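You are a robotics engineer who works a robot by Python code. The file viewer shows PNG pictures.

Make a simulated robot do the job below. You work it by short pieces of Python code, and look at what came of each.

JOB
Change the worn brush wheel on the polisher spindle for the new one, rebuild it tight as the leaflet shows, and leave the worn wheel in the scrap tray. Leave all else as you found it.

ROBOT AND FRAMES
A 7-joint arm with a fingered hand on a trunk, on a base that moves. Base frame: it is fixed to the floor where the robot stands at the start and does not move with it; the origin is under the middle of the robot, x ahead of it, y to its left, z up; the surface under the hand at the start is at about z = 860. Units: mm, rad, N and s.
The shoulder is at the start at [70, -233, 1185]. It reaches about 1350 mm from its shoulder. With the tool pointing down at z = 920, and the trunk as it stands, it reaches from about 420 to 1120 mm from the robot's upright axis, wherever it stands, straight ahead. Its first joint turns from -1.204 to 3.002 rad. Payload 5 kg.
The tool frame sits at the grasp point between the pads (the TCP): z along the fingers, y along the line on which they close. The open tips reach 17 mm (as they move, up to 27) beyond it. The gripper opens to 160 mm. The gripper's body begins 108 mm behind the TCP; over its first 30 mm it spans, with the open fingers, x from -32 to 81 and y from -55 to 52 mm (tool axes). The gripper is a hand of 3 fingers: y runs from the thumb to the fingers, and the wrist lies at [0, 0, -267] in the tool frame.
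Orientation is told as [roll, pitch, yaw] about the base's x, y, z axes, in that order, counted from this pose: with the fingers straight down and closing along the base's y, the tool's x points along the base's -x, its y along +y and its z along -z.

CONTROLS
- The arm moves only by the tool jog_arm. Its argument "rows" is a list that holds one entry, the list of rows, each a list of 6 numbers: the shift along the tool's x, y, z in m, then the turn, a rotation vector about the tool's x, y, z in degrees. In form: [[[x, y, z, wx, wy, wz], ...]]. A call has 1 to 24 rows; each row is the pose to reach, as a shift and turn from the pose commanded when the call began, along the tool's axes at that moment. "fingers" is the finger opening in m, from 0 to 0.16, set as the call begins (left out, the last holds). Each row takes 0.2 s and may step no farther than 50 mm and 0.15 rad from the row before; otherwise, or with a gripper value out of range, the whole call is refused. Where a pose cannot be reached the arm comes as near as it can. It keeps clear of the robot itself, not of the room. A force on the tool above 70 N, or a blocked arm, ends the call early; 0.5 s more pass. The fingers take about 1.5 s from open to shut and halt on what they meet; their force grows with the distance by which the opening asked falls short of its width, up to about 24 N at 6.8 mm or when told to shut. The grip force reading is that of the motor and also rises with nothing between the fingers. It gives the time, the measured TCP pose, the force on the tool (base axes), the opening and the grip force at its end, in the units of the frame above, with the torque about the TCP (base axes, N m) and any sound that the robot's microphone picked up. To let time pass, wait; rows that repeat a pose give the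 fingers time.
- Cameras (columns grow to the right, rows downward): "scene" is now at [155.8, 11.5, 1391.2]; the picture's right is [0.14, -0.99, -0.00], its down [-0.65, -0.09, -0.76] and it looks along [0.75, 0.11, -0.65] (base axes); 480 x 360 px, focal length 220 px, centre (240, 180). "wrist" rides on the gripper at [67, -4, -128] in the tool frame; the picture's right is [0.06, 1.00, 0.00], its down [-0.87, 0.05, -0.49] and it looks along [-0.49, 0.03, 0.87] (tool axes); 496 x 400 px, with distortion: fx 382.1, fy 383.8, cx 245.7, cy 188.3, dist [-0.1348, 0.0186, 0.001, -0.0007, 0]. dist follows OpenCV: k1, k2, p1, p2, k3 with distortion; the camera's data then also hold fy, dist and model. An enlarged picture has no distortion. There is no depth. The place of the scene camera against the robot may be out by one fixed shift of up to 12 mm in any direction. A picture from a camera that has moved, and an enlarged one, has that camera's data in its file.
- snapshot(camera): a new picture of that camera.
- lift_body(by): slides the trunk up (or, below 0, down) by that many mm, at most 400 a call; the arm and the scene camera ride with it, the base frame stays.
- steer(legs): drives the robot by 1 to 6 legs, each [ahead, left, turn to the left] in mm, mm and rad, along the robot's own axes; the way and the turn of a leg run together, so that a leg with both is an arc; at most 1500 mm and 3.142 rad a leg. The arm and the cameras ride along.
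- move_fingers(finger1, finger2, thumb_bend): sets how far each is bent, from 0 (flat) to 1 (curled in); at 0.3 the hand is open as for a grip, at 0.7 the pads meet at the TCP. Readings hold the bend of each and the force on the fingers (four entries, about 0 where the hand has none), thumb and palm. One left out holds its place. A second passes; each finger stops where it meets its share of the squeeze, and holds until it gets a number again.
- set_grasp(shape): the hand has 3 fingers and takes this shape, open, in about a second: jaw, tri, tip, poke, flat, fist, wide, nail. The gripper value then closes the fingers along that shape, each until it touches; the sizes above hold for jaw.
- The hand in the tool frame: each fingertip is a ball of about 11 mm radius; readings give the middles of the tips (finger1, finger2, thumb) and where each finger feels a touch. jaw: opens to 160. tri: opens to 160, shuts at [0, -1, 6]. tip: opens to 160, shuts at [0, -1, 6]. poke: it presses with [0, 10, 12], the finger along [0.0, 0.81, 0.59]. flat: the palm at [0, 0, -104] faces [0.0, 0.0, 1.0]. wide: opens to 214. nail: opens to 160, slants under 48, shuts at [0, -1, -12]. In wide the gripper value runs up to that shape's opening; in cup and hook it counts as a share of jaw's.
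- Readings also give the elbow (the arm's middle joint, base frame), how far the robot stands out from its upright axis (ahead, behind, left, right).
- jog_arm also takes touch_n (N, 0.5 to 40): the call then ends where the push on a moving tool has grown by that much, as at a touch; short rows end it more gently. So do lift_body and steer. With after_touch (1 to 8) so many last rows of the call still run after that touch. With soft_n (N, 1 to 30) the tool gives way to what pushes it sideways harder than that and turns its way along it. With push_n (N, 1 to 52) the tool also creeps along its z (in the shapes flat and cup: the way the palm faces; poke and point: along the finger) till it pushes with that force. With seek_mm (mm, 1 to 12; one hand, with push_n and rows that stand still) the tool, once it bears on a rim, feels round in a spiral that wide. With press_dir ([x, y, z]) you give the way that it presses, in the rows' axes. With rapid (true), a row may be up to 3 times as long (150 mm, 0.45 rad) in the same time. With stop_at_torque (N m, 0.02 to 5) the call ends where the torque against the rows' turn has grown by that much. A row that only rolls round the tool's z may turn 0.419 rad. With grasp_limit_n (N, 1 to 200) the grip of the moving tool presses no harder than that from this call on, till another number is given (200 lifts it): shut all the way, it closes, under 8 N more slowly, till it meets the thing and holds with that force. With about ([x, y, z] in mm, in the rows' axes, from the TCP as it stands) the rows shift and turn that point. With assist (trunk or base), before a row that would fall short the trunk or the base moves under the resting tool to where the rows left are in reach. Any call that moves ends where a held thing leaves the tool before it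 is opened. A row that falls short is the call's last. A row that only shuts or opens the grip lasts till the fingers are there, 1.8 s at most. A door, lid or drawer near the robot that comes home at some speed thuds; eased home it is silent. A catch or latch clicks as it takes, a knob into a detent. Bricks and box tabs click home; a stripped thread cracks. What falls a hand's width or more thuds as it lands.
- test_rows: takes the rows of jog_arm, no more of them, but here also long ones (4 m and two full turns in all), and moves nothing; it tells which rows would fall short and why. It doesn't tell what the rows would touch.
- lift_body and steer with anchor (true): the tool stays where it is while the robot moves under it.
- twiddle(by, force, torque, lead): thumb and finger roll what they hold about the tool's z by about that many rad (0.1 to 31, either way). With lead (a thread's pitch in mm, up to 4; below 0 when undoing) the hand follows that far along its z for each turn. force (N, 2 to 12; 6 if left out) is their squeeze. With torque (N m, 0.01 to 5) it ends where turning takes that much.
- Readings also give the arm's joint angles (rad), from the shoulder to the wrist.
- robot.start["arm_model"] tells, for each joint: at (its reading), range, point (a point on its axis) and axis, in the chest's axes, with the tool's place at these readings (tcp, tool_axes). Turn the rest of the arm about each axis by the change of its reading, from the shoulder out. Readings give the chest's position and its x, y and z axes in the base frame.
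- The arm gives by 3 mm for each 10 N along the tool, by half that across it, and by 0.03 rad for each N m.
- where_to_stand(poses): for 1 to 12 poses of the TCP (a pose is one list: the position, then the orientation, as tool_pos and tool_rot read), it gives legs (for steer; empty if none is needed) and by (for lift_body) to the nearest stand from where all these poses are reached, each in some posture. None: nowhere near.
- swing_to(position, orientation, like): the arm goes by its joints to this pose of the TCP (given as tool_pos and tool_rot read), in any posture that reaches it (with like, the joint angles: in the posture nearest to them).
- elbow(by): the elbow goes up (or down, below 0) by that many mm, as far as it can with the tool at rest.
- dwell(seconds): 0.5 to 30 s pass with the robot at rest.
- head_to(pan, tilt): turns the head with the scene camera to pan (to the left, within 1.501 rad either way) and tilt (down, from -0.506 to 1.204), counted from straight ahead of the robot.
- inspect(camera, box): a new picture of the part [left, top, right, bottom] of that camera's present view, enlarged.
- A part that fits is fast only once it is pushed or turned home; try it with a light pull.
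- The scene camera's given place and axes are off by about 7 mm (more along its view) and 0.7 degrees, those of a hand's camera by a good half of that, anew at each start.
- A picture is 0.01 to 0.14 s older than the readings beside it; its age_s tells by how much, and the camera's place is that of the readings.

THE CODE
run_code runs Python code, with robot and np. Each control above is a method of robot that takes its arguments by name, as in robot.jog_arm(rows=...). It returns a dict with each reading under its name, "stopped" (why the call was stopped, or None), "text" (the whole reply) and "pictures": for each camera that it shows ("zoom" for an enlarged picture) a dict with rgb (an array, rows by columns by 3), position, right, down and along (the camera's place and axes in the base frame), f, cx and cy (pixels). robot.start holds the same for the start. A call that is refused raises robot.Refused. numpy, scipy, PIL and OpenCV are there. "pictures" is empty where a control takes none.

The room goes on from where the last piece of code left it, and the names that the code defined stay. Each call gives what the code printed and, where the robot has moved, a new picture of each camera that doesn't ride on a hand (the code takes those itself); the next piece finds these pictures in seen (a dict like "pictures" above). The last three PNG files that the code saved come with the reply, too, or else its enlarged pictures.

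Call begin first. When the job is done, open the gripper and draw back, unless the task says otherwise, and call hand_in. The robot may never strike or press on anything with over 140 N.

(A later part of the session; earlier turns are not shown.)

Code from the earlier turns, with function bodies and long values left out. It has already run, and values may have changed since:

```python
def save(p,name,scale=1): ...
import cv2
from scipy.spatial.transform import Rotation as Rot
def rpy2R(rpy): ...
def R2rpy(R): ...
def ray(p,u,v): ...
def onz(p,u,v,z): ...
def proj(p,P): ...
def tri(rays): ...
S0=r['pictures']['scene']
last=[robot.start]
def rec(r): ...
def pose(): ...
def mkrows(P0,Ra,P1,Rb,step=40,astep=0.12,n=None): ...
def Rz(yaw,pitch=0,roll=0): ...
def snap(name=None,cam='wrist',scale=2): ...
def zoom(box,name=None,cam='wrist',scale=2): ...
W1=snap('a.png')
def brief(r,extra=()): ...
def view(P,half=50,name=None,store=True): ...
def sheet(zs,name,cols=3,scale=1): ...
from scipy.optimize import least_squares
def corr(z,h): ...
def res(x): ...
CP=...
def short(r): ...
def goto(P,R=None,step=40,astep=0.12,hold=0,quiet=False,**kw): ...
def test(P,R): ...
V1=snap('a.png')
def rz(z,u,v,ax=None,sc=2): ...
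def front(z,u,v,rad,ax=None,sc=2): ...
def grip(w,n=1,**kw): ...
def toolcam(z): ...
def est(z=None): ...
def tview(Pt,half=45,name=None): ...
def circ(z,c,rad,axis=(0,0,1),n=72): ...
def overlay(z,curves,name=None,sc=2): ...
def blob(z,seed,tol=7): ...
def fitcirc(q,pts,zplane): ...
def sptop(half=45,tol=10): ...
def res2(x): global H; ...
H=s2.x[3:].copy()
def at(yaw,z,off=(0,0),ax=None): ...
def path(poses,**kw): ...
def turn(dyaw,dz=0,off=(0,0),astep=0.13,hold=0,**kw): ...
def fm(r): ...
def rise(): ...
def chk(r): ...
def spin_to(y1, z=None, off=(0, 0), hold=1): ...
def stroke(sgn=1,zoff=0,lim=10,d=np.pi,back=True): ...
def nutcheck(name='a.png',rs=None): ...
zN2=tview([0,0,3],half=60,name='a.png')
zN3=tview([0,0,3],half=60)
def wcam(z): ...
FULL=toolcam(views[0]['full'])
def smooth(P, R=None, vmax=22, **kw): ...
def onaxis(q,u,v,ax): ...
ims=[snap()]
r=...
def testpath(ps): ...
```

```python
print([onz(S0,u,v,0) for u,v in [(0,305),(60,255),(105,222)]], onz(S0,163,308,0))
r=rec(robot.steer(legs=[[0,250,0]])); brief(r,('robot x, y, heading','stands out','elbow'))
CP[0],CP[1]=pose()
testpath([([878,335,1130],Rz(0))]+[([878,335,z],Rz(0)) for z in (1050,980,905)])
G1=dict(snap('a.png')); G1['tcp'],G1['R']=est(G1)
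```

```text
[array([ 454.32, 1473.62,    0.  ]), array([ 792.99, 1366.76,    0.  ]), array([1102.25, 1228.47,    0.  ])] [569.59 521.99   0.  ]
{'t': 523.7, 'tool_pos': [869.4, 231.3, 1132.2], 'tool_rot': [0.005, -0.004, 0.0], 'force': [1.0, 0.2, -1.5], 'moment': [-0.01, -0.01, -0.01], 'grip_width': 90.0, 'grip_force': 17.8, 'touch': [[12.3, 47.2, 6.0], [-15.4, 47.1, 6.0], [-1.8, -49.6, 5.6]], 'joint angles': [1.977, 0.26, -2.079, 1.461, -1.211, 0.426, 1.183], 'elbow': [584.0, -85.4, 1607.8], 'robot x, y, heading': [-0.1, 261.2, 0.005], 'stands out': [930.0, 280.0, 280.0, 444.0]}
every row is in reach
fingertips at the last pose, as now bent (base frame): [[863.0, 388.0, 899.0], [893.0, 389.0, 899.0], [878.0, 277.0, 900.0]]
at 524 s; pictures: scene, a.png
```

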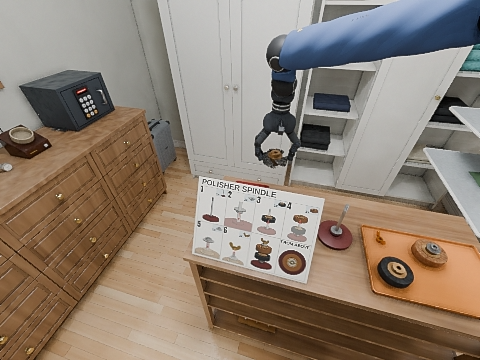

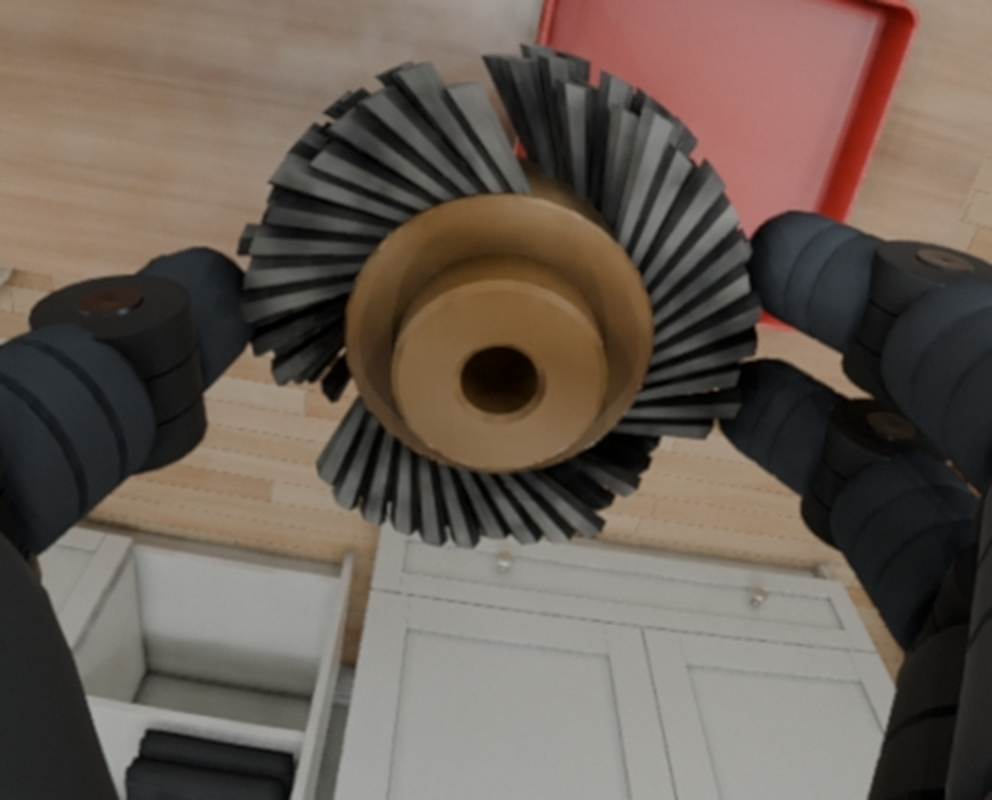

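```python
W1c=corr(dict(W1)|dict(R=Rz(0,0.139)),H); V1c=corr(dict(V1)|dict(R=Rz(0.5,-0.7)),H)
print(tri([ray(W1c,860/2,213/2),ray(wcam(G1),916/2,12/2)]))
print(tri([ray(W1c,619/2,160/2),ray(V1c,817/2,363/2)]))
print(tri([ray(W1c,567/2,402/2),ray(V1c,634/2,416/2)]))
print(tri([ray(W1c,788/2,438/2),ray(V1c,752/2,452/2)]))
cs=np.array([onz(W1c,u/2,v/2,892) for u,v in [(617,158),(862,212),(790,440),(565,403)]]); print(cs,cs.mean(0))
RED=cs.mean(0)
smooth([RED[0],RED[1],1100],Rz(-0.1))
smooth([RED[0],RED[1],985],Rz(-0.1))
G2=dict(snap('a.png')); G2['tcp'],G2['R']=est(G2); print(last[0]['elbow'])
```

```text
(array([809.45, 421.03, 897.88]), [0.16445912563869702, 0.16445912563869025])
(array([788.55, 256.96, 898.2 ]), [1.1079978371256285, 1.1079978371254546])
(array([954.19, 240.13, 898.15]), [1.1383919154237847, 1.1383919154239093])
(array([973.63, 405.71, 896.15]), [1.5903204835696112, 1.590320483569829])
[[788.87 255.99 892.  ]
 [809.39 425.13 892.  ]
 [978.4  408.64 892.  ]
 [958.56 238.9  892.  ]] [883.8  332.17 892.  ]
(None, -0.097, [883.4, 330.4, 1098.4], [-0.7, 0.5, -1.2], [0.02, 0.01, 0.0], 90.0, [8.6, 9.2, 17.4], [])
(None, -0.097, [883.8, 329.9, 984.1], [-0.3, 0.2, -0.4], [-0.02, -0.04, 0.02], 90.0, [8.5, 9.2, 17.4], [])
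[624.7, 9.4, 1498.4]
at 528 s; pictures: scene, a.png
```

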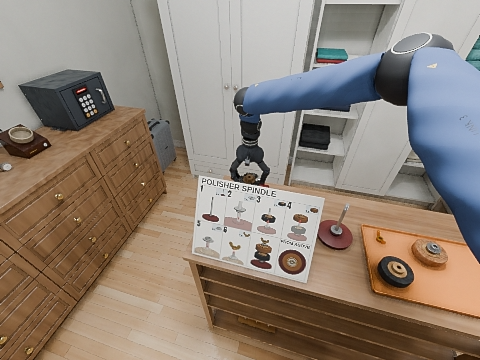

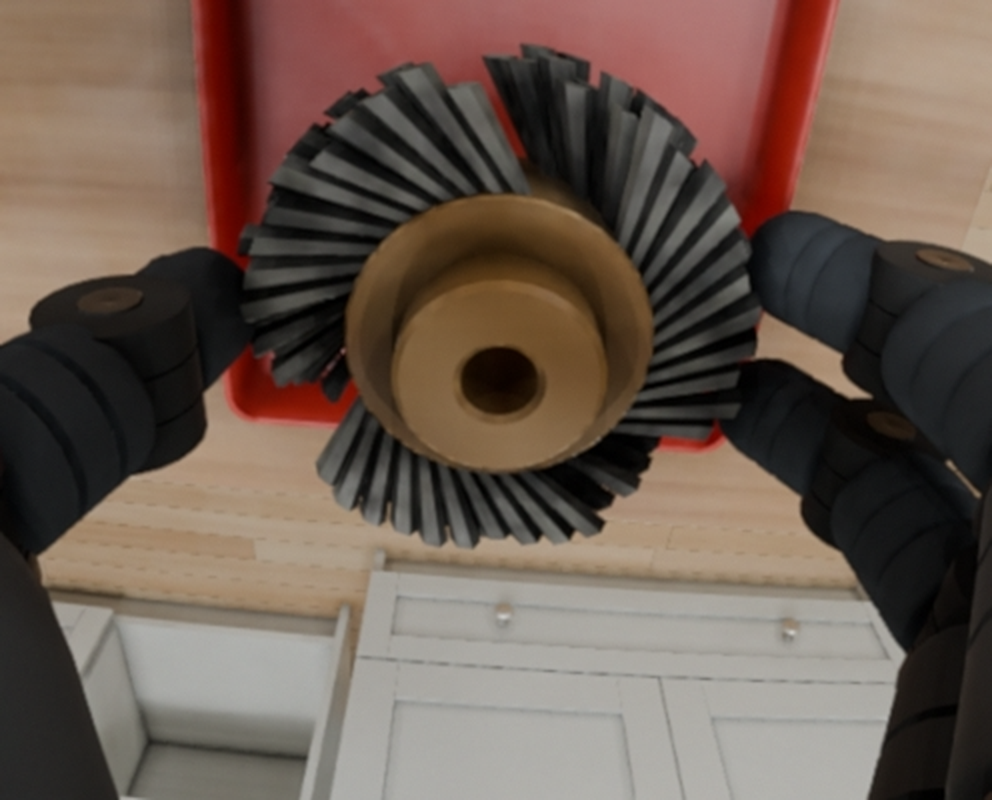

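```python
q=wcam(G2); a=onz(q,228/2,418/2,898); b=onz(q,718/2,450/2,898); print(a,b,(a+b)/2+np.array([-np.cos(0.1),np.sin(0.1),0])*83)
smooth([882,331,920],Rz(-0.1),vmax=15)
r=goto([882,331,897],Rz(-0.1),step=1,touch_n=2.5)
snap('a.png')
```

```text
[954.29 236.23 898.  ] [972.98 402.47 898.  ] [881.05 327.64 898.  ]
(None, -0.097, [883.1, 330.2, 920.4], [-0.7, -1.1, -0.9], [0.03, 0.02, -0.06], 90.0, [8.6, 9.3, 17.4], [])
{'stopped': "stopped in row 17: the force on the tool changed by as much as was asked; the commanded pose now lies on the row's line, as far along as the tool got", 't': 533.8, 'tool_pos': [883.2, 329.5, 906.1], 'tool_rot': [0.0, -0.004, -0.097], 'force': [-0.7, 0.0, -0.9], 'moment': [-0.01, 0.01, 0.0], 'grip_width': 89.9, 'grip_force': 18.1, 'touch': [[12.1, 47.0, 5.4], [-15.3, 46.8, 6.0], [-1.3, -49.5, 5.3]], 'joint angles': [1.684, 0.066, -2.124, 1.232, -1.082, 0.272, 1.304], "joints allow a turn about the tool's z of": [1.92, -4.538], 'stopped in row 17': "the force on the tool changed by as much as was asked; the commanded pose now lies on the row's line, as far along as the tool got"}
   cmd [883.2 329.5 906.1] meas-cmd [0. 0. 0.] [0. 0. 0.]
at 534 s; pictures: scene, a.png
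```

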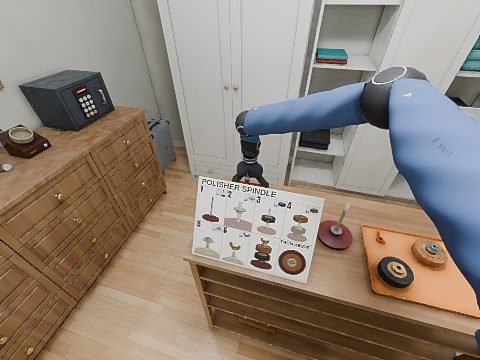

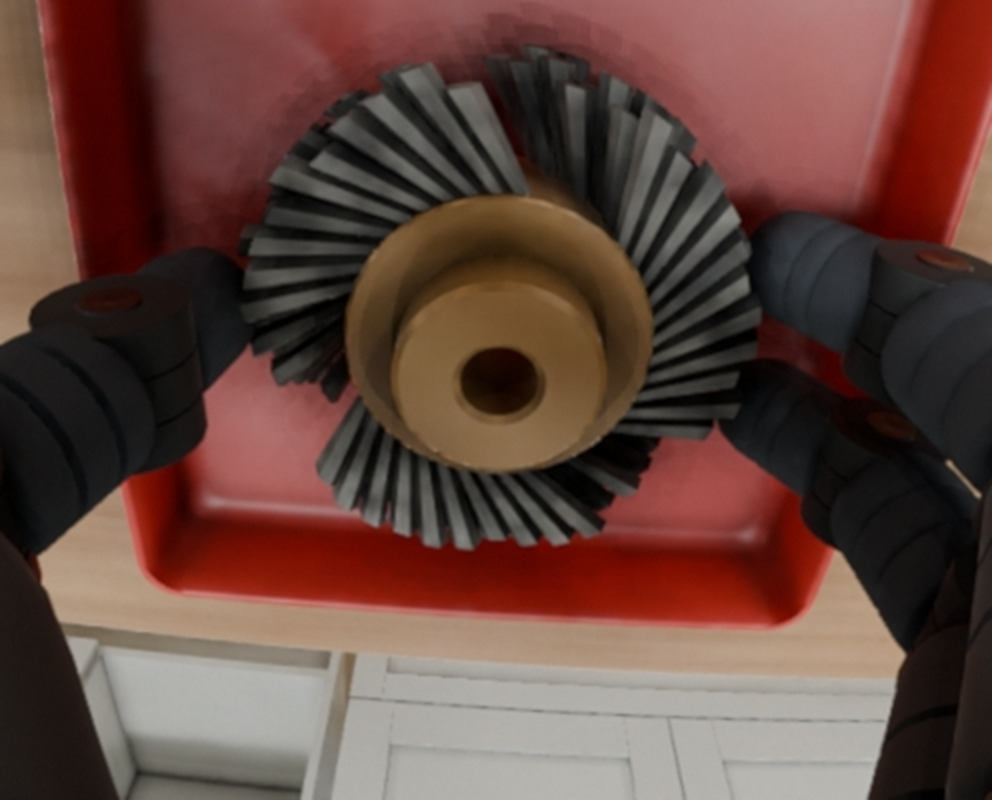

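```python
r=goto(CP[0]+[0,0,-0.5],hold=2,quiet=True); print(fm(r))
chk(grip(0,n=3,grasp_limit_n=4)); r=chk(grip(107,n=2)); print(fm(r))
r=chk(goto(CP[0]+[0,0,50],step=5,touch_n=5,quiet=True)); print(fm(r))
chk(goto([850,331,1050],Rz(0),step=25,fingers=0.13,quiet=True))
G3=snap('a.png')
chk(goto([860,230,1180],Rz(0),step=30,quiet=True))
r=rec(robot.steer(legs=[[0,-255,-0.005]])); brief(r,('robot x, y, heading','stands out','elbow'))
CP[0],CP[1]=pose()
```

```text
(None, -0.097, [883.3, 330.2, 906.4], [-0.11, -0.18, 0.16], [-0.04, 0.01, -0.02], 89.9, [8.7, 9.0, 17.7], [])
(None, -0.097, [883.9, 330.6, 903.6], [0.16, 0.0, 0.42], [-0.01, 0.0, -0.04], 104.2, [0.1, 0.1, 0.0], [])
(None, -0.097, [882.0, 330.3, 955.0], [-0.6, -0.1, 0.9], [0.0, -0.01, 0.02], 104.2, [0.0, 0.0, 0.0], [])
{'t': 544.7, 'tool_pos': [861.9, -29.1, 1177.2], 'tool_rot': [0.002, 0.008, -0.014], 'force': [-0.5, 0.8, 0.0], 'moment': [0.0, 0.02, 0.01], 'grip_width': 128.5, 'grip_force': 0.1, 'joint angles': [2.014, 0.262, -2.039, 1.456, -1.281, 0.464, 1.166], 'elbow': [572.4, -348.1, 1626.9], 'robot x, y, heading': [-2.9, 9.7, -0.007], 'stands out': [925.0, 280.0, 280.0, 444.0]}
at 545 s; pictures: scene, a.png
```

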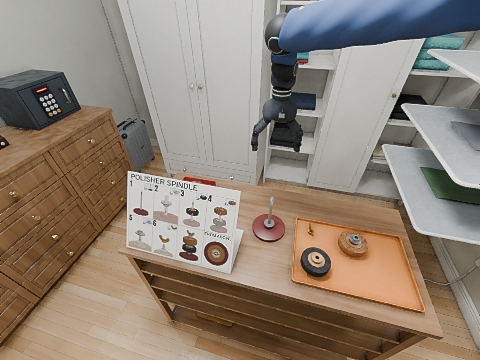

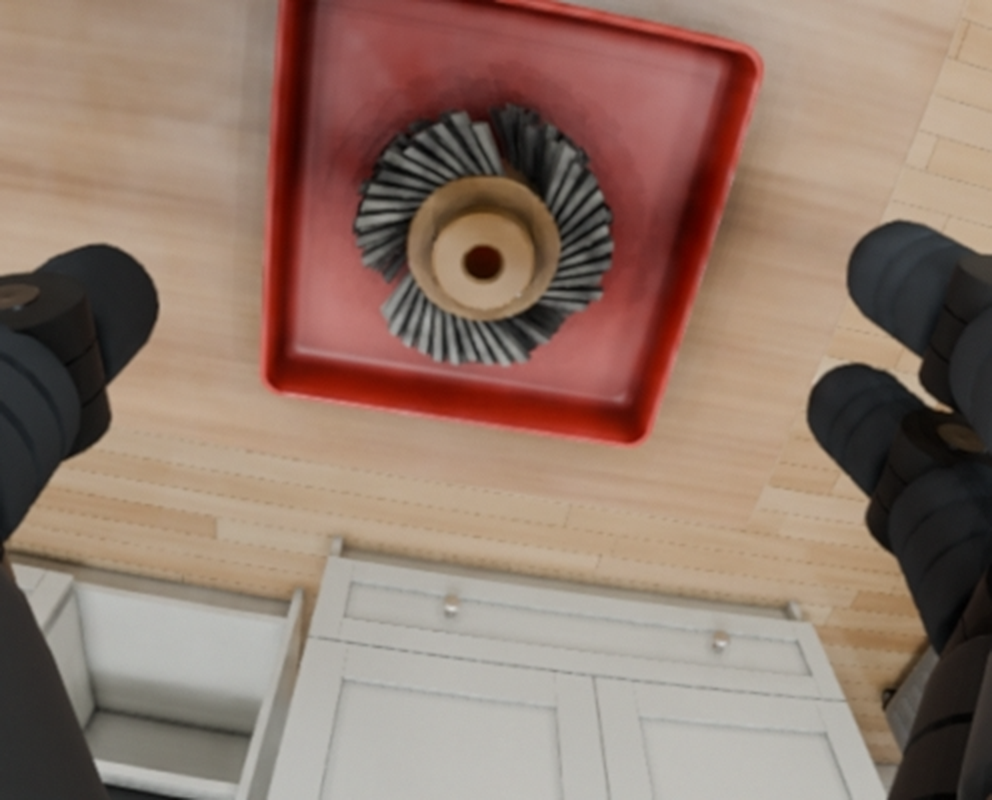

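```python
chk(goto(*at(0,1100),step=30,quiet=True))
out=[]
for zz in (1090,1075,1060,1075):
    chk(goto(*at(0,zz),step=10,hold=2,quiet=True))
    z=sptop(tol=6); out.append(z); print(z['Pt'],round(z['rad'],2),round(z['sd'],2),z['tcp']+z['R']@z['Pt'],z['tcp']-CP[0], 'cmd for centre',CP[0]+CP[1]@z['Pt'])
sheet([overlay(z,[z['c']],sc=1) for z in out],'a.png',cols=2)
chk(goto([640,-170,1100],Rz(0),step=30,quiet=True))
chk(goto([578,-196.5,965],Rz(0),step=25,hold=2))
N1=dict(snap('b.png')); N1['tcp'],N1['R']=est(N1)
```

```text
[-3.65  2.34 44.29] 4.86 0.04 [ 725.82  -32.12 1044.63] [-1.97 -3.3  -1.08] cmd for centre [ 727.76  -28.76 1045.71]
[-2.98  2.74 29.44] 4.86 0.03 [ 725.24  -31.25 1044.63] [-1.86 -2.87 -0.93] cmd for centre [ 727.09  -28.36 1045.56]
[-1.73  2.16 14.38] 4.88 0.04 [ 725.49  -31.54 1044.63] [-0.34 -2.62 -0.99] cmd for centre [ 725.84  -28.93 1045.62]
[-1.09  1.36 30.08] 4.85 0.11 [ 726.3   -30.62 1044.63] [ 1.1 -0.9 -0.3] cmd for centre [ 725.19  -29.73 1044.92]
{'t': 555.2, 'tool_pos': [579.9, -200.1, 964.7], 'tool_rot': [-0.001, 0.001, 0.003], 'force': [-0.9, -1.0, -0.4], 'mean force': [0.31, 0.01, -0.07], 'moment': [0.0, -0.01, 0.0], 'grip_width': 128.5, 'grip_force': 0.2, 'joint angles': [1.857, 0.703, -2.155, 2.225, -1.129, -0.063, 1.435], "joints allow a turn about the tool's z of": [1.571, -4.363]}
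   cmd [ 578.  -196.5  965. ] meas-cmd [ 1.9 -3.6 -0.3] [-1.  1.  3.]
at 555 s; pictures: scene, a.png, b.png
```

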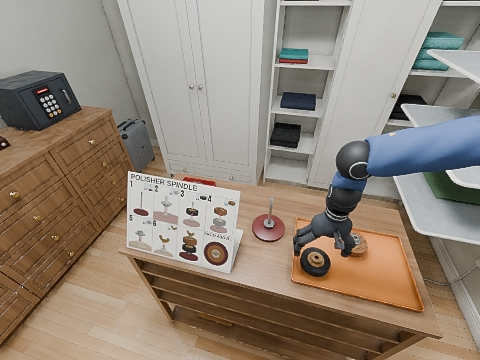

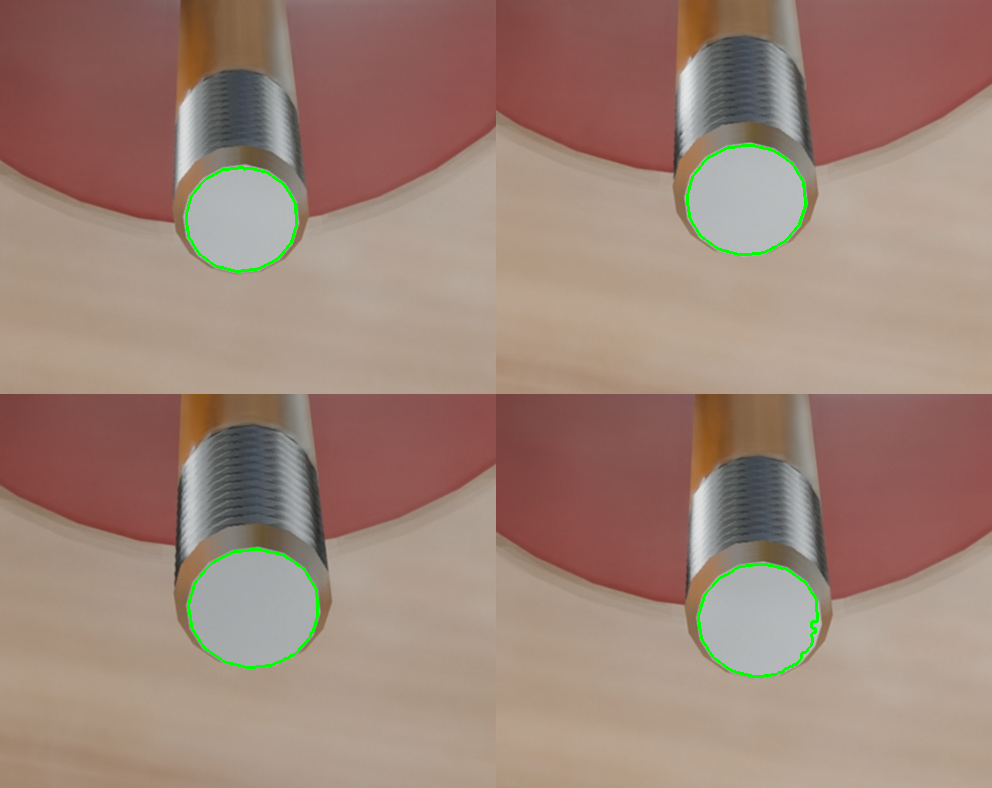

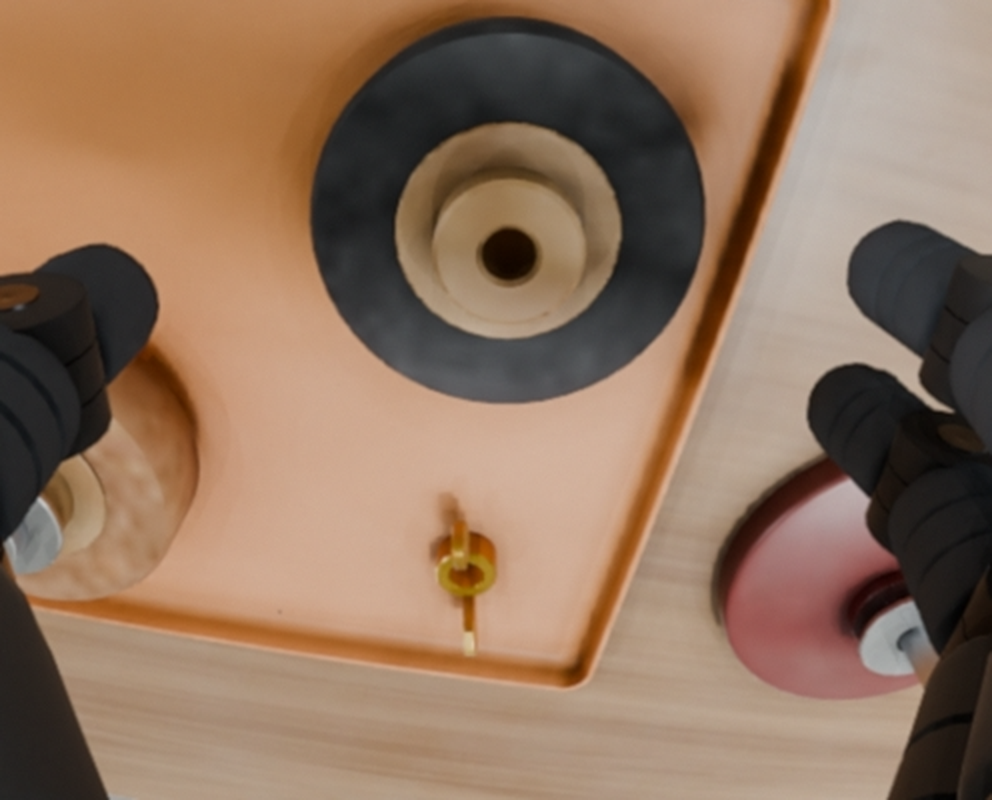

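```python
def meas(n=4):
    Ps=[];ws=[]
    for i in range(n):
        r=rec(robot.jog_arm(rows=[[[0,0,0,0,0,0]]])); p=snap(); P,R=est(p); Ps.append(P); ws.append(Rot.from_matrix(R@CP[1].T).as_rotvec())
    return np.mean(Ps,0),Rot.from_rotvec(np.mean(ws,0)).as_matrix()@CP[1],np.array(Ps)
P,R,Ps=meas(); print(P,Ps-P)
pt=onz(FULL,509/2,255/2,P[2]-921); print(pt,P+R@pt)
pt2=onz(FULL,508/2,229/2,P[2]-907); print(pt2)
chk(goto(CP[0]+CP[1]@np.array([pt[0],pt[1]-0.5,0])+[0,0,-35],step=12,hold=1,fingers=0.122,quiet=True))
r=chk(goto([CP[0][0],CP[0][1],906.5],step=3,hold=2,touch_n=4))
snap('a.png')
r=chk(grip(0,n=3,grasp_limit_n=18)); r=chk(grip(0,n=3)); brief(r,('fingertips','finger forces'))
snap('b.png')
```

```text
[ 579.56 -200.05  964.38] [[ 0.01 -0.01 -0.  ]
 [-0.04 -0.01  0.  ]
 [ 0.01 -0.01  0.  ]
 [ 0.01  0.04  0.  ]]
[-0.14  2.37 43.38] [ 579.74 -197.72  921.  ]
[ 1.51  2.27 57.38]
{'t': 559.8, 'tool_pos': [577.8, -198.1, 905.7], 'tool_rot': [-0.001, 0.001, 0.003], 'force': [0.5, -0.1, 0.2], 'mean force': [-0.26, 0.25, -0.07], 'moment': [0.01, 0.01, 0.0], 'grip_width': 122.0, 'grip_force': 0.0, 'joint angles': [1.758, 0.686, -2.173, 2.18, -1.093, -0.152, 1.401], "joints allow a turn about the tool's z of": [1.571, -4.363]}
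   cmd [ 578.14 -194.63  906.5 ] meas-cmd [-0.34 -3.47 -0.8 ] [-1.  1.  3.]
{'t': 562.9, 'tool_pos': [577.7, -198.2, 905.7], 'tool_rot': [-0.001, -0.001, 0.003], 'force': [-0.1, 0.6, -0.7], 'mean force': [-0.24, -0.04, 0.05], 'moment': [0.01, 0.0, 0.02], 'grip_width': 90.1, 'grip_force': 18.0, 'finger forces': [8.5, 7.8, 0.0, 0.0, 16.7, 0.1], 'fingertips': [[14.4, 54.0, 7.2], [-14.3, 55.5, 5.7], [0.8, -59.0, 5.7]], 'touch': [[14.2, 45.5, 6.9], [-12.9, 47.8, 7.7], [0.7, -49.8, 4.3]], 'joint angles': [1.758, 0.686, -2.173, 2.18, -1.093, -0.152, 1.401], "joints allow a turn about the tool's z of": [1.571, -4.363]}
at 563 s; pictures: scene, a.png, b.png
```

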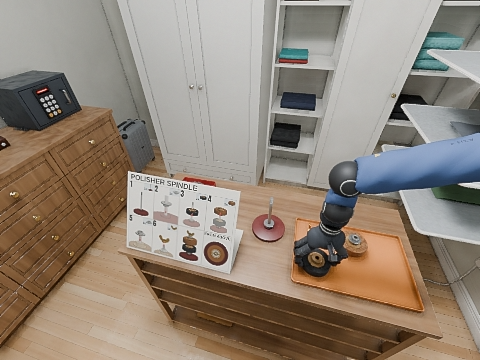

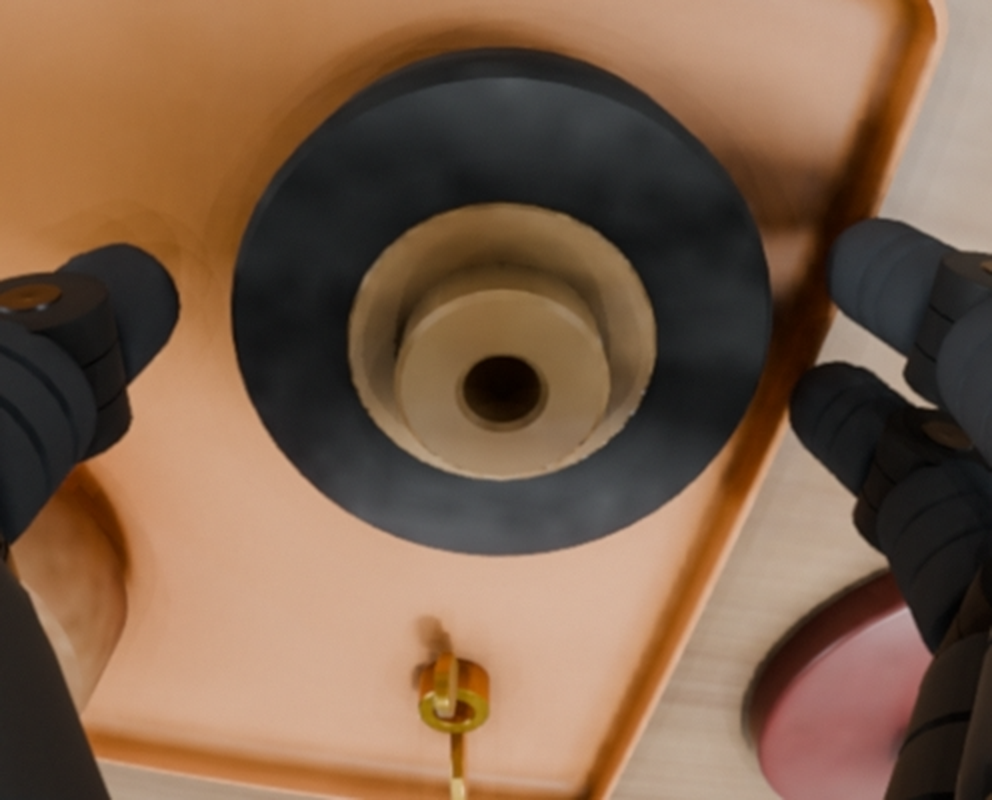

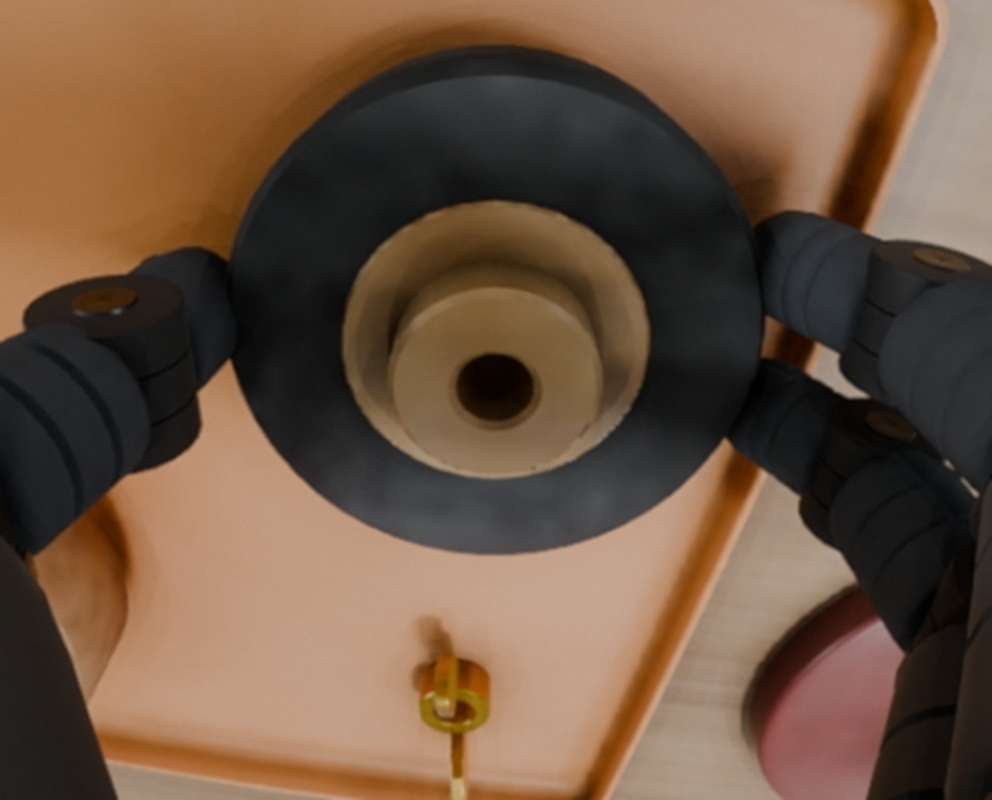

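```python
r=chk(goto(CP[0]+[0,0,20],step=4,hold=2,quiet=True)); print(fm(r))
smooth([CP[0][0],CP[0][1],1110],vmax=20)
def edgefit(z,circles,x0,width=2.0,iters=3,free_r=True):
    # circles: list of (radius, depth below ref along axis, (a0,a1) or None); x0=[x,y,z,tx,ty]; tool frame
    q=toolcam(z); im=cv2.GaussianBlur(np.asarray(z['rgb']).astype(np.float32),(0,0),1.0)
    from scipy.ndimage import map_coordinates
    x=np.r_[x0,[c[0] for c in circles]].astype(float)
    def frame(x):
        Rm=Rot.from_rotvec([x[3],x[4],0]).as_matrix(); return x[:3],Rm
    for it in range(iters):
        c0,Rm=frame(x); pts=[]
        for k,(rad,dep,ar) in enumerate(circles):
            a=np.radians(np.arange(*(ar or (0,360)),4.)); rr=x[5+k]+np.linspace(-width,width,41)/(it+1)
            e=[]
            for t in a:
                P=c0+(np.stack([rr*np.cos(t),rr*np.sin(t),np.full_like(rr,dep)],1))@Rm.T
                uv=proj(q,P)
                if uv.min()<2 or uv[:,0].max()>im.shape[1]-3 or uv[:,1].max()>im.shape[0]-3: continue
                pr=np.stack([map_coordinates(im[...,c],[uv[:,1]-0.5,uv[:,0]-0.5],order=1) for c in range(3)],1)
                g=np.linalg.norm(np.gradient(pr,axis=0),axis=1); j=np.argmax(g[1:-1])+1
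                e.append(uv[j])
            pts.append(np.array(e))
        rays=[np.array([ray(q,*u)[1] for u in e]) for e in pts]; o=np.array(q['position'])
        def f(x):
            c0,Rm=frame(x); out=[]
            for k,D in enumerate(rays):
                ol=Rm.T@(o-c0); Dl=D@Rm; t=(circles[k][1]-ol[2])/Dl[:,2]; Pl=ol+Dl*t[:,None]
                out+=list(np.hypot(Pl[:,0],Pl[:,1])-x[5+k])
            return np.r_[out,(x[2]-x0[2])*3,(x[5:]-[c[0] for c in circles])*0.05]
        s_=least_squares(f,x,loss='cauchy',f_scale=0.08); x=s_.x
    return x,pts,float(np.median(np.abs(s_.fun)))
zW=tview([0,0,-5],half=140)
x,pts,e=edgefit(zW,[(28.3,14,None),(49,15,(90,270)),(6.8,0.8,(-60,60)),(18,0.3,(-90,90))],[0,-1,-15.5,0,0],width=2.5); print(x[:3],np.degrees(x[3:5]),x[5:],e)
overlay(zW,pts,'a.png');
```

```text
(None, 0.003, [577.6, -197.4, 926.2], [-0.16, 0.02, -1.26], [0.0, 0.04, -0.02], 90.1, [8.5, 8.0, 16.5], [])
(None, 0.003, [577.9, -196.7, 1110.9], [0.0, 0.7, -1.6], [-0.02, 0.01, 0.01], 90.1, [8.5, 8.1, 16.6], [])
[ -2.36  -0.95 -15.5 ] [-0.29 -0.78] [28.66 50.23  6.62 18.48] 0.04411488437993949
at 568 s; pictures: scene, a.png
```

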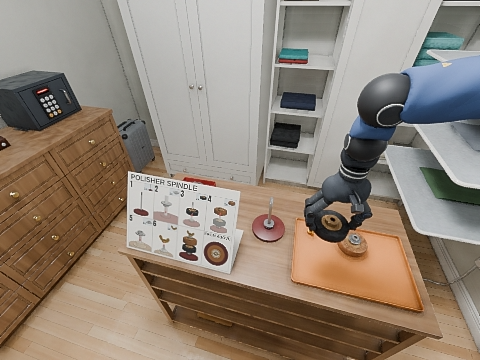

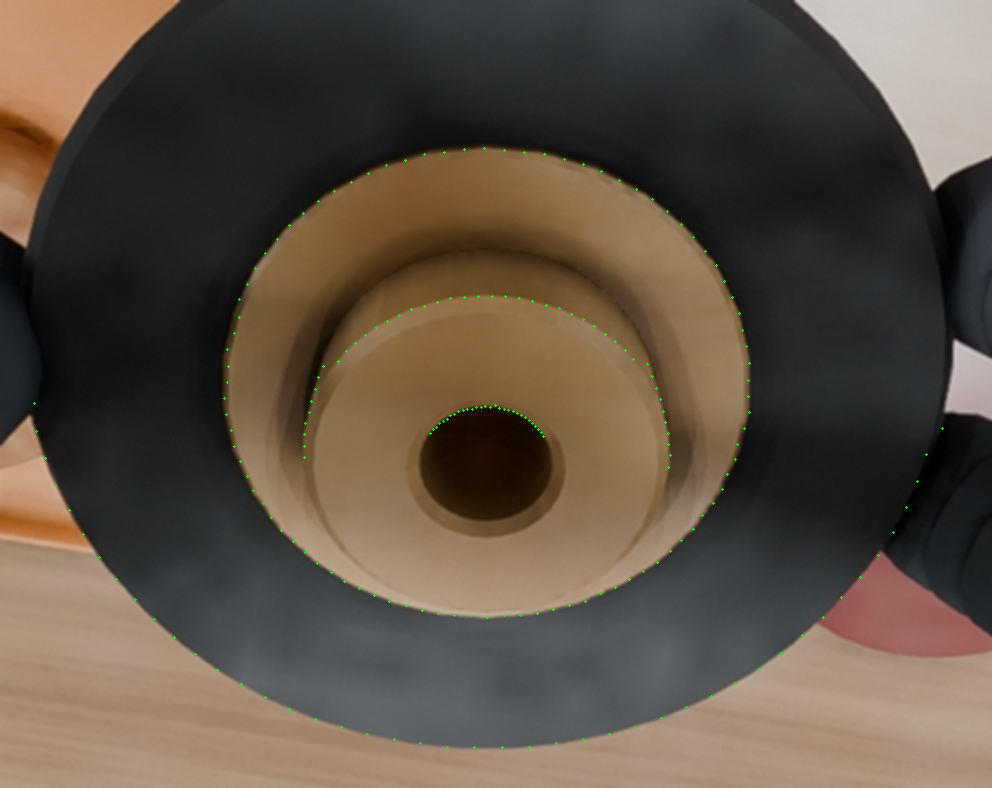

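```python
SPm=np.array([725.4,-31.3])
def hover(off,z,yaw=0,n=3):
    R=Rz(yaw); tgt=np.r_[SPm,z]-R@np.array([off[0],off[1],0.])
    errs=[]
    for i in range(n):
        chk(goto(CP[0]+[0,0,3],R,quiet=True)); chk(goto(CP[0]-[0,0,3],R,hold=1,quiet=True))
        P,Rm=est(snap()); errs.append(P-CP[0])
        new=tgt-np.mean(errs[-2:],0); print('meas-tgt',P-tgt,'rot',Rot.from_matrix(Rm@R.T).as_rotvec()*1000)
        chk(goto(new,R,hold=1,quiet=True))
    P,Rm=est(snap()); print('final meas-tgt',P-tgt)
smooth([723,-29,1112],Rz(0))
chk(goto([723,-29,1094],Rz(0),step=6,quiet=True))
hover((-2.5,-0.7),1094)
zoom([250,170,295,225],'a.png',cam='scene')
r=goto(CP[0]-[0,0,18],step=1,hold=1,touch_n=3); 
zoom([250,170,295,225],'b.png',cam='scene')
```

```text
(None, 0.003, [723.8, -31.6, 1111.5], [0.1, 0.4, -1.7], [0.0, 0.02, -0.02], 90.1, [8.4, 8.1, 16.5], [])
meas-tgt [-1.59 -2.42 -0.37] rot [-1.1  -0.93  2.63]
meas-tgt [ 0.85  0.79 -1.08] rot [-0.51  0.77  3.43]
meas-tgt [ 0.76 -0.13  1.03] rot [-1.29  0.56  2.69]
final meas-tgt [ 0.73 -0.37  0.53]
{'t': 581.5, 'tool_pos': [723.7, -30.1, 1077.0], 'tool_rot': [-0.001, 0.001, 0.003], 'force': [-0.5, -1.4, -1.2], 'moment': [-0.02, -0.02, -0.02], 'grip_width': 90.1, 'grip_force': 18.3, 'touch': [[14.5, 46.5, 6.0], [-11.7, 47.1, 6.9], [1.8, -49.7, 4.8]], 'joint angles': [1.939, 0.374, -2.005, 1.859, -1.196, 0.239, 1.445], "joints allow a turn about the tool's z of": [1.571, -4.538]}
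   cmd [ 723.57  -27.11 1076.67] meas-cmd [ 0.13 -2.99  0.33] [-1.  1.  3.]
at 582 s; pictures: scene, a.png, b.png
```

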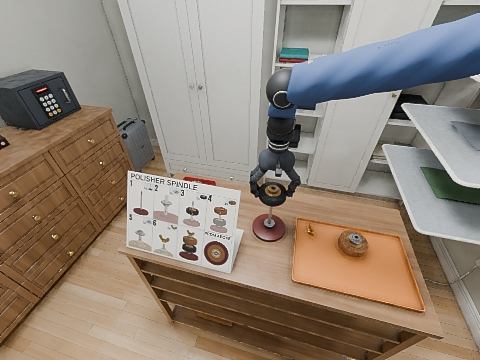

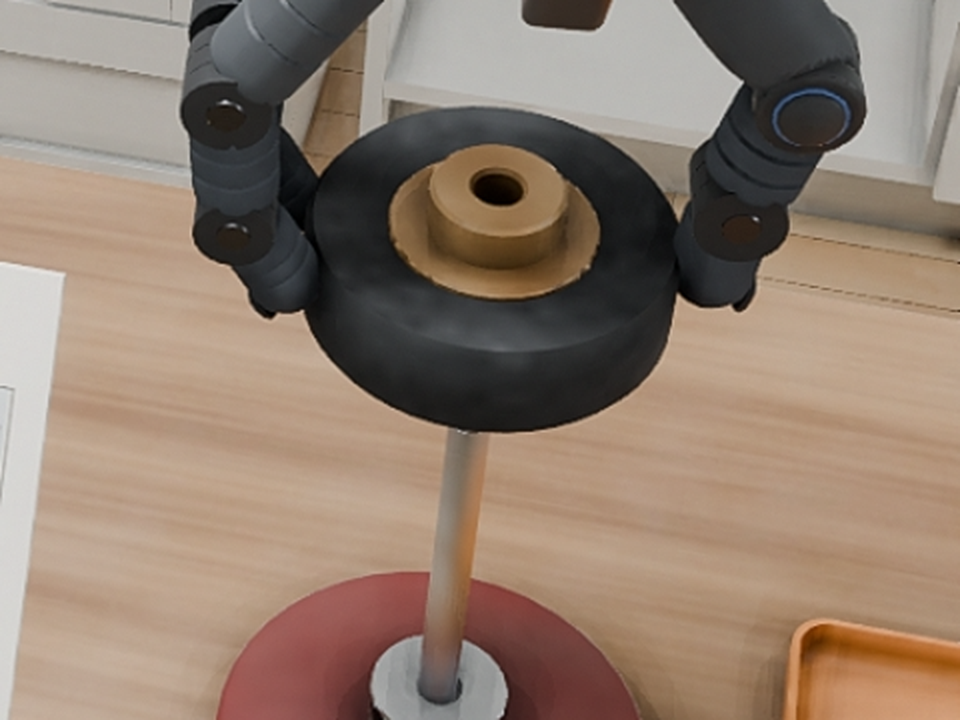

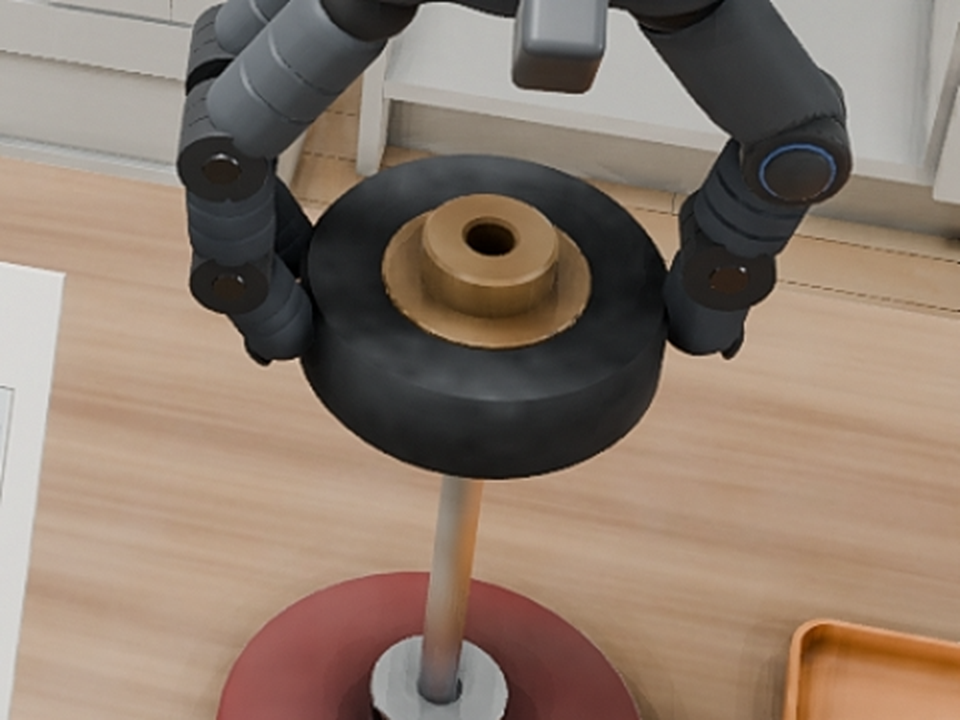

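```python
def slide(zend,stage=20,step=2.5,tn=5):
    while CP[0][2]>zend+0.01:
        f=np.array(last[0].get('mean force',last[0]['force'])); d=np.clip(np.where(np.abs(f[:2])>0.7,f[:2]*0.2,0),-0.8,0.8)
        r=goto([CP[0][0]+d[0],CP[0][1]+d[1],max(zend,CP[0][2]-stage)],step=step,hold=3,touch_n=tn,quiet=True); print(fm(r)[:5])
        if r['stopped']: return r
    return r
r=slide(948)
snap('a.png')
if not r['stopped']: r=slide(938,step=1,tn=2.5)
snap('b.png'); zoom([245,195,295,245],'c.png',cam='scene')
```

```text
(None, 0.003, [724.4, -29.6, 1056.7], [0.8, -0.65, -1.1], [-0.01, -0.04, 0.03])
(None, 0.003, [723.3, -31.0, 1037.3], [0.29, 0.12, -1.23], [0.02, -0.01, -0.03])
("stopped in row 10: the force on the tool changed by as much as was asked; the commanded pose now lies on the row's line, as far along as the tool got", 0.005, [723.5, -29.1, 1021.3], [1.7, -0.8, -1.0], [0.02, 0.01, 0.0])
at 589 s; pictures: scene, a.png, b.png, c.png
```

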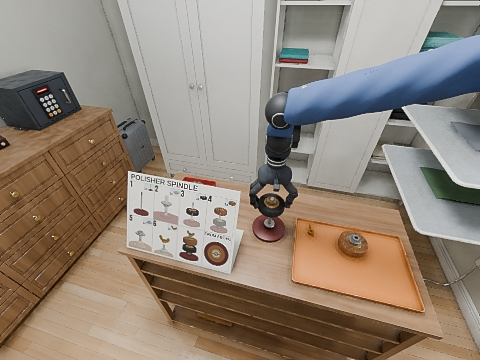

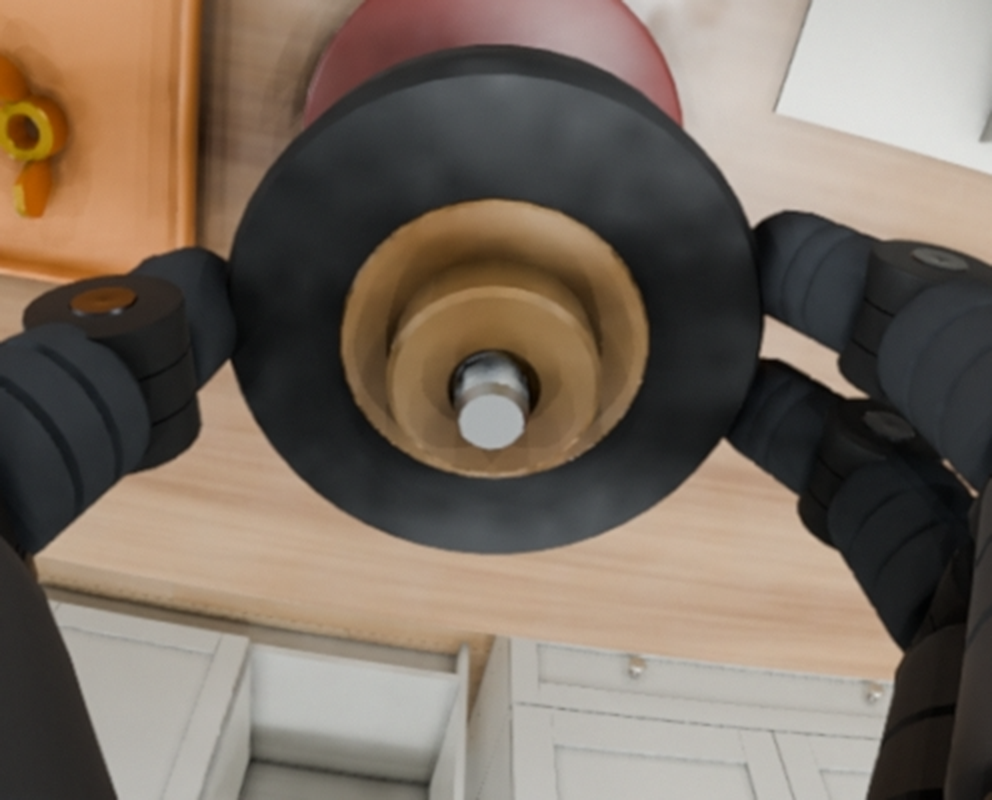

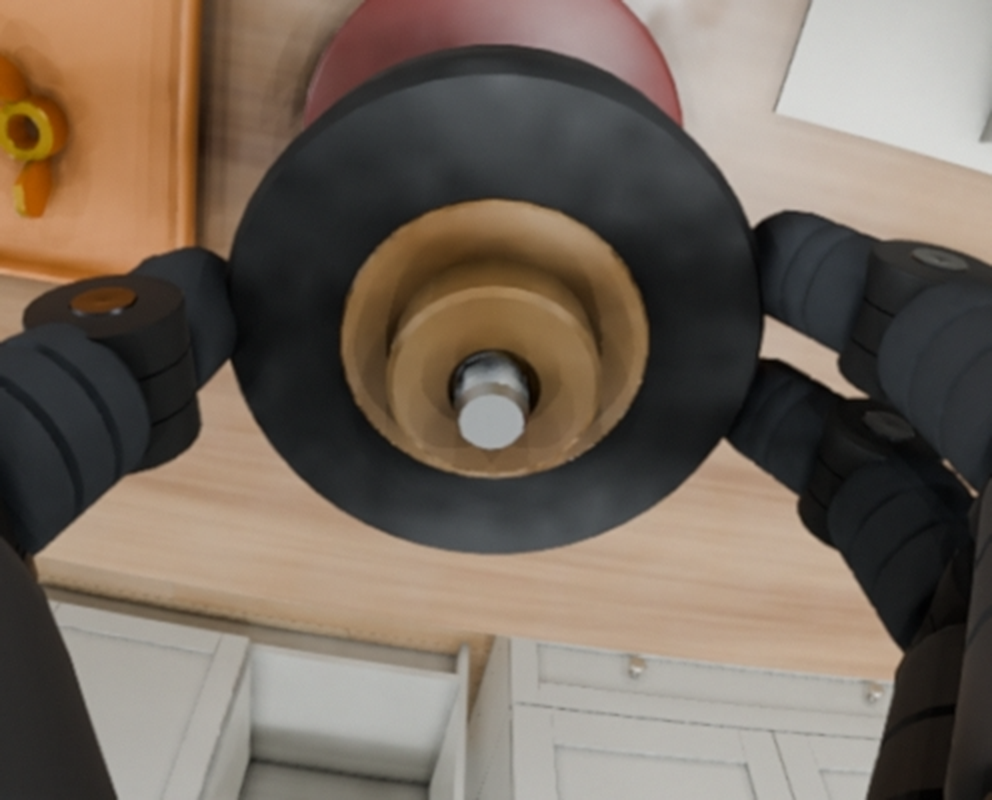

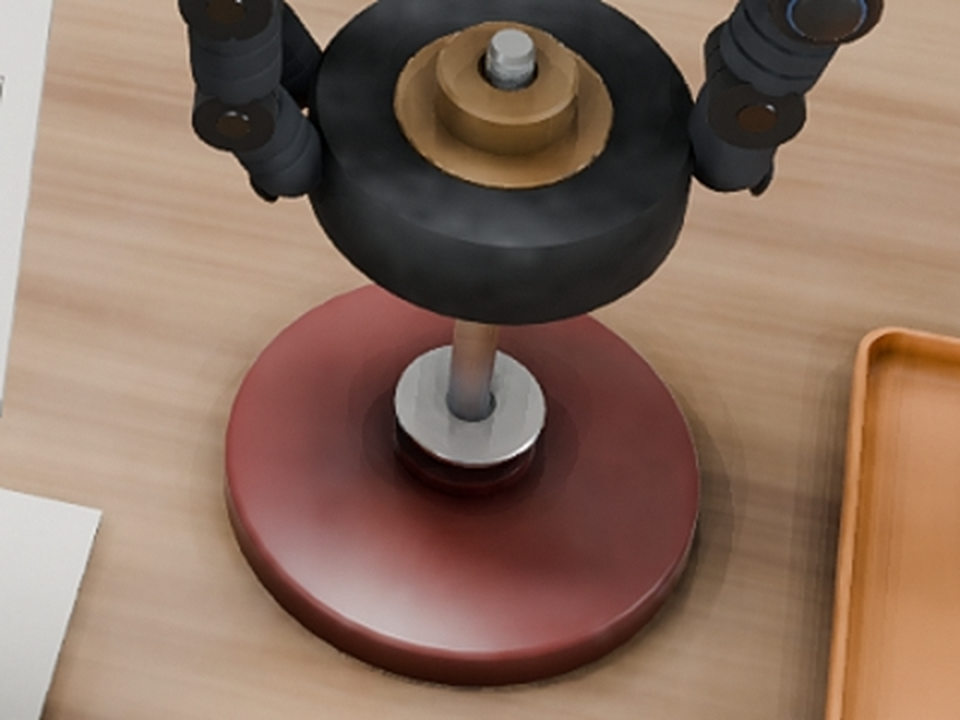

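```python
r=slide(947,stage=15,step=2,tn=8)
if not r['stopped']: r=slide(938,step=1,tn=3)
print(r['finger forces'])
snap('b.png'); zoom([245,195,295,245],'c.png',cam='scene')
```

```text
(None, 0.003, [724.2, -28.8, 1005.6], [2.32, -1.22, -0.49], [-0.02, -0.02, -0.02])
(None, 0.003, [723.8, -30.3, 991.9], [0.14, -0.26, -1.05], [-0.01, 0.02, 0.0])
(None, 0.003, [724.7, -30.9, 974.8], [-0.01, 0.29, -0.89], [0.01, 0.03, -0.01])
(None, 0.003, [723.8, -31.2, 961.8], [0.69, 0.61, -0.66], [-0.01, -0.02, 0.02])
(None, 0.003, [722.9, -30.1, 946.7], [0.17, 0.27, -1.47], [0.04, 0.0, 0.01])
("stopped in row 9: the force on the tool changed by as much as was asked; the commanded pose now lies on the row's line, as far along as the tool got", 0.003, [723.9, -30.6, 941.3], [-1.1, 1.0, -1.3], [-0.02, 0.01, 0.03])
[9.4, 8.4, 0.0, 0.0, 17.1, 0.1]
at 603 s; pictures: scene, b.png, c.png
```

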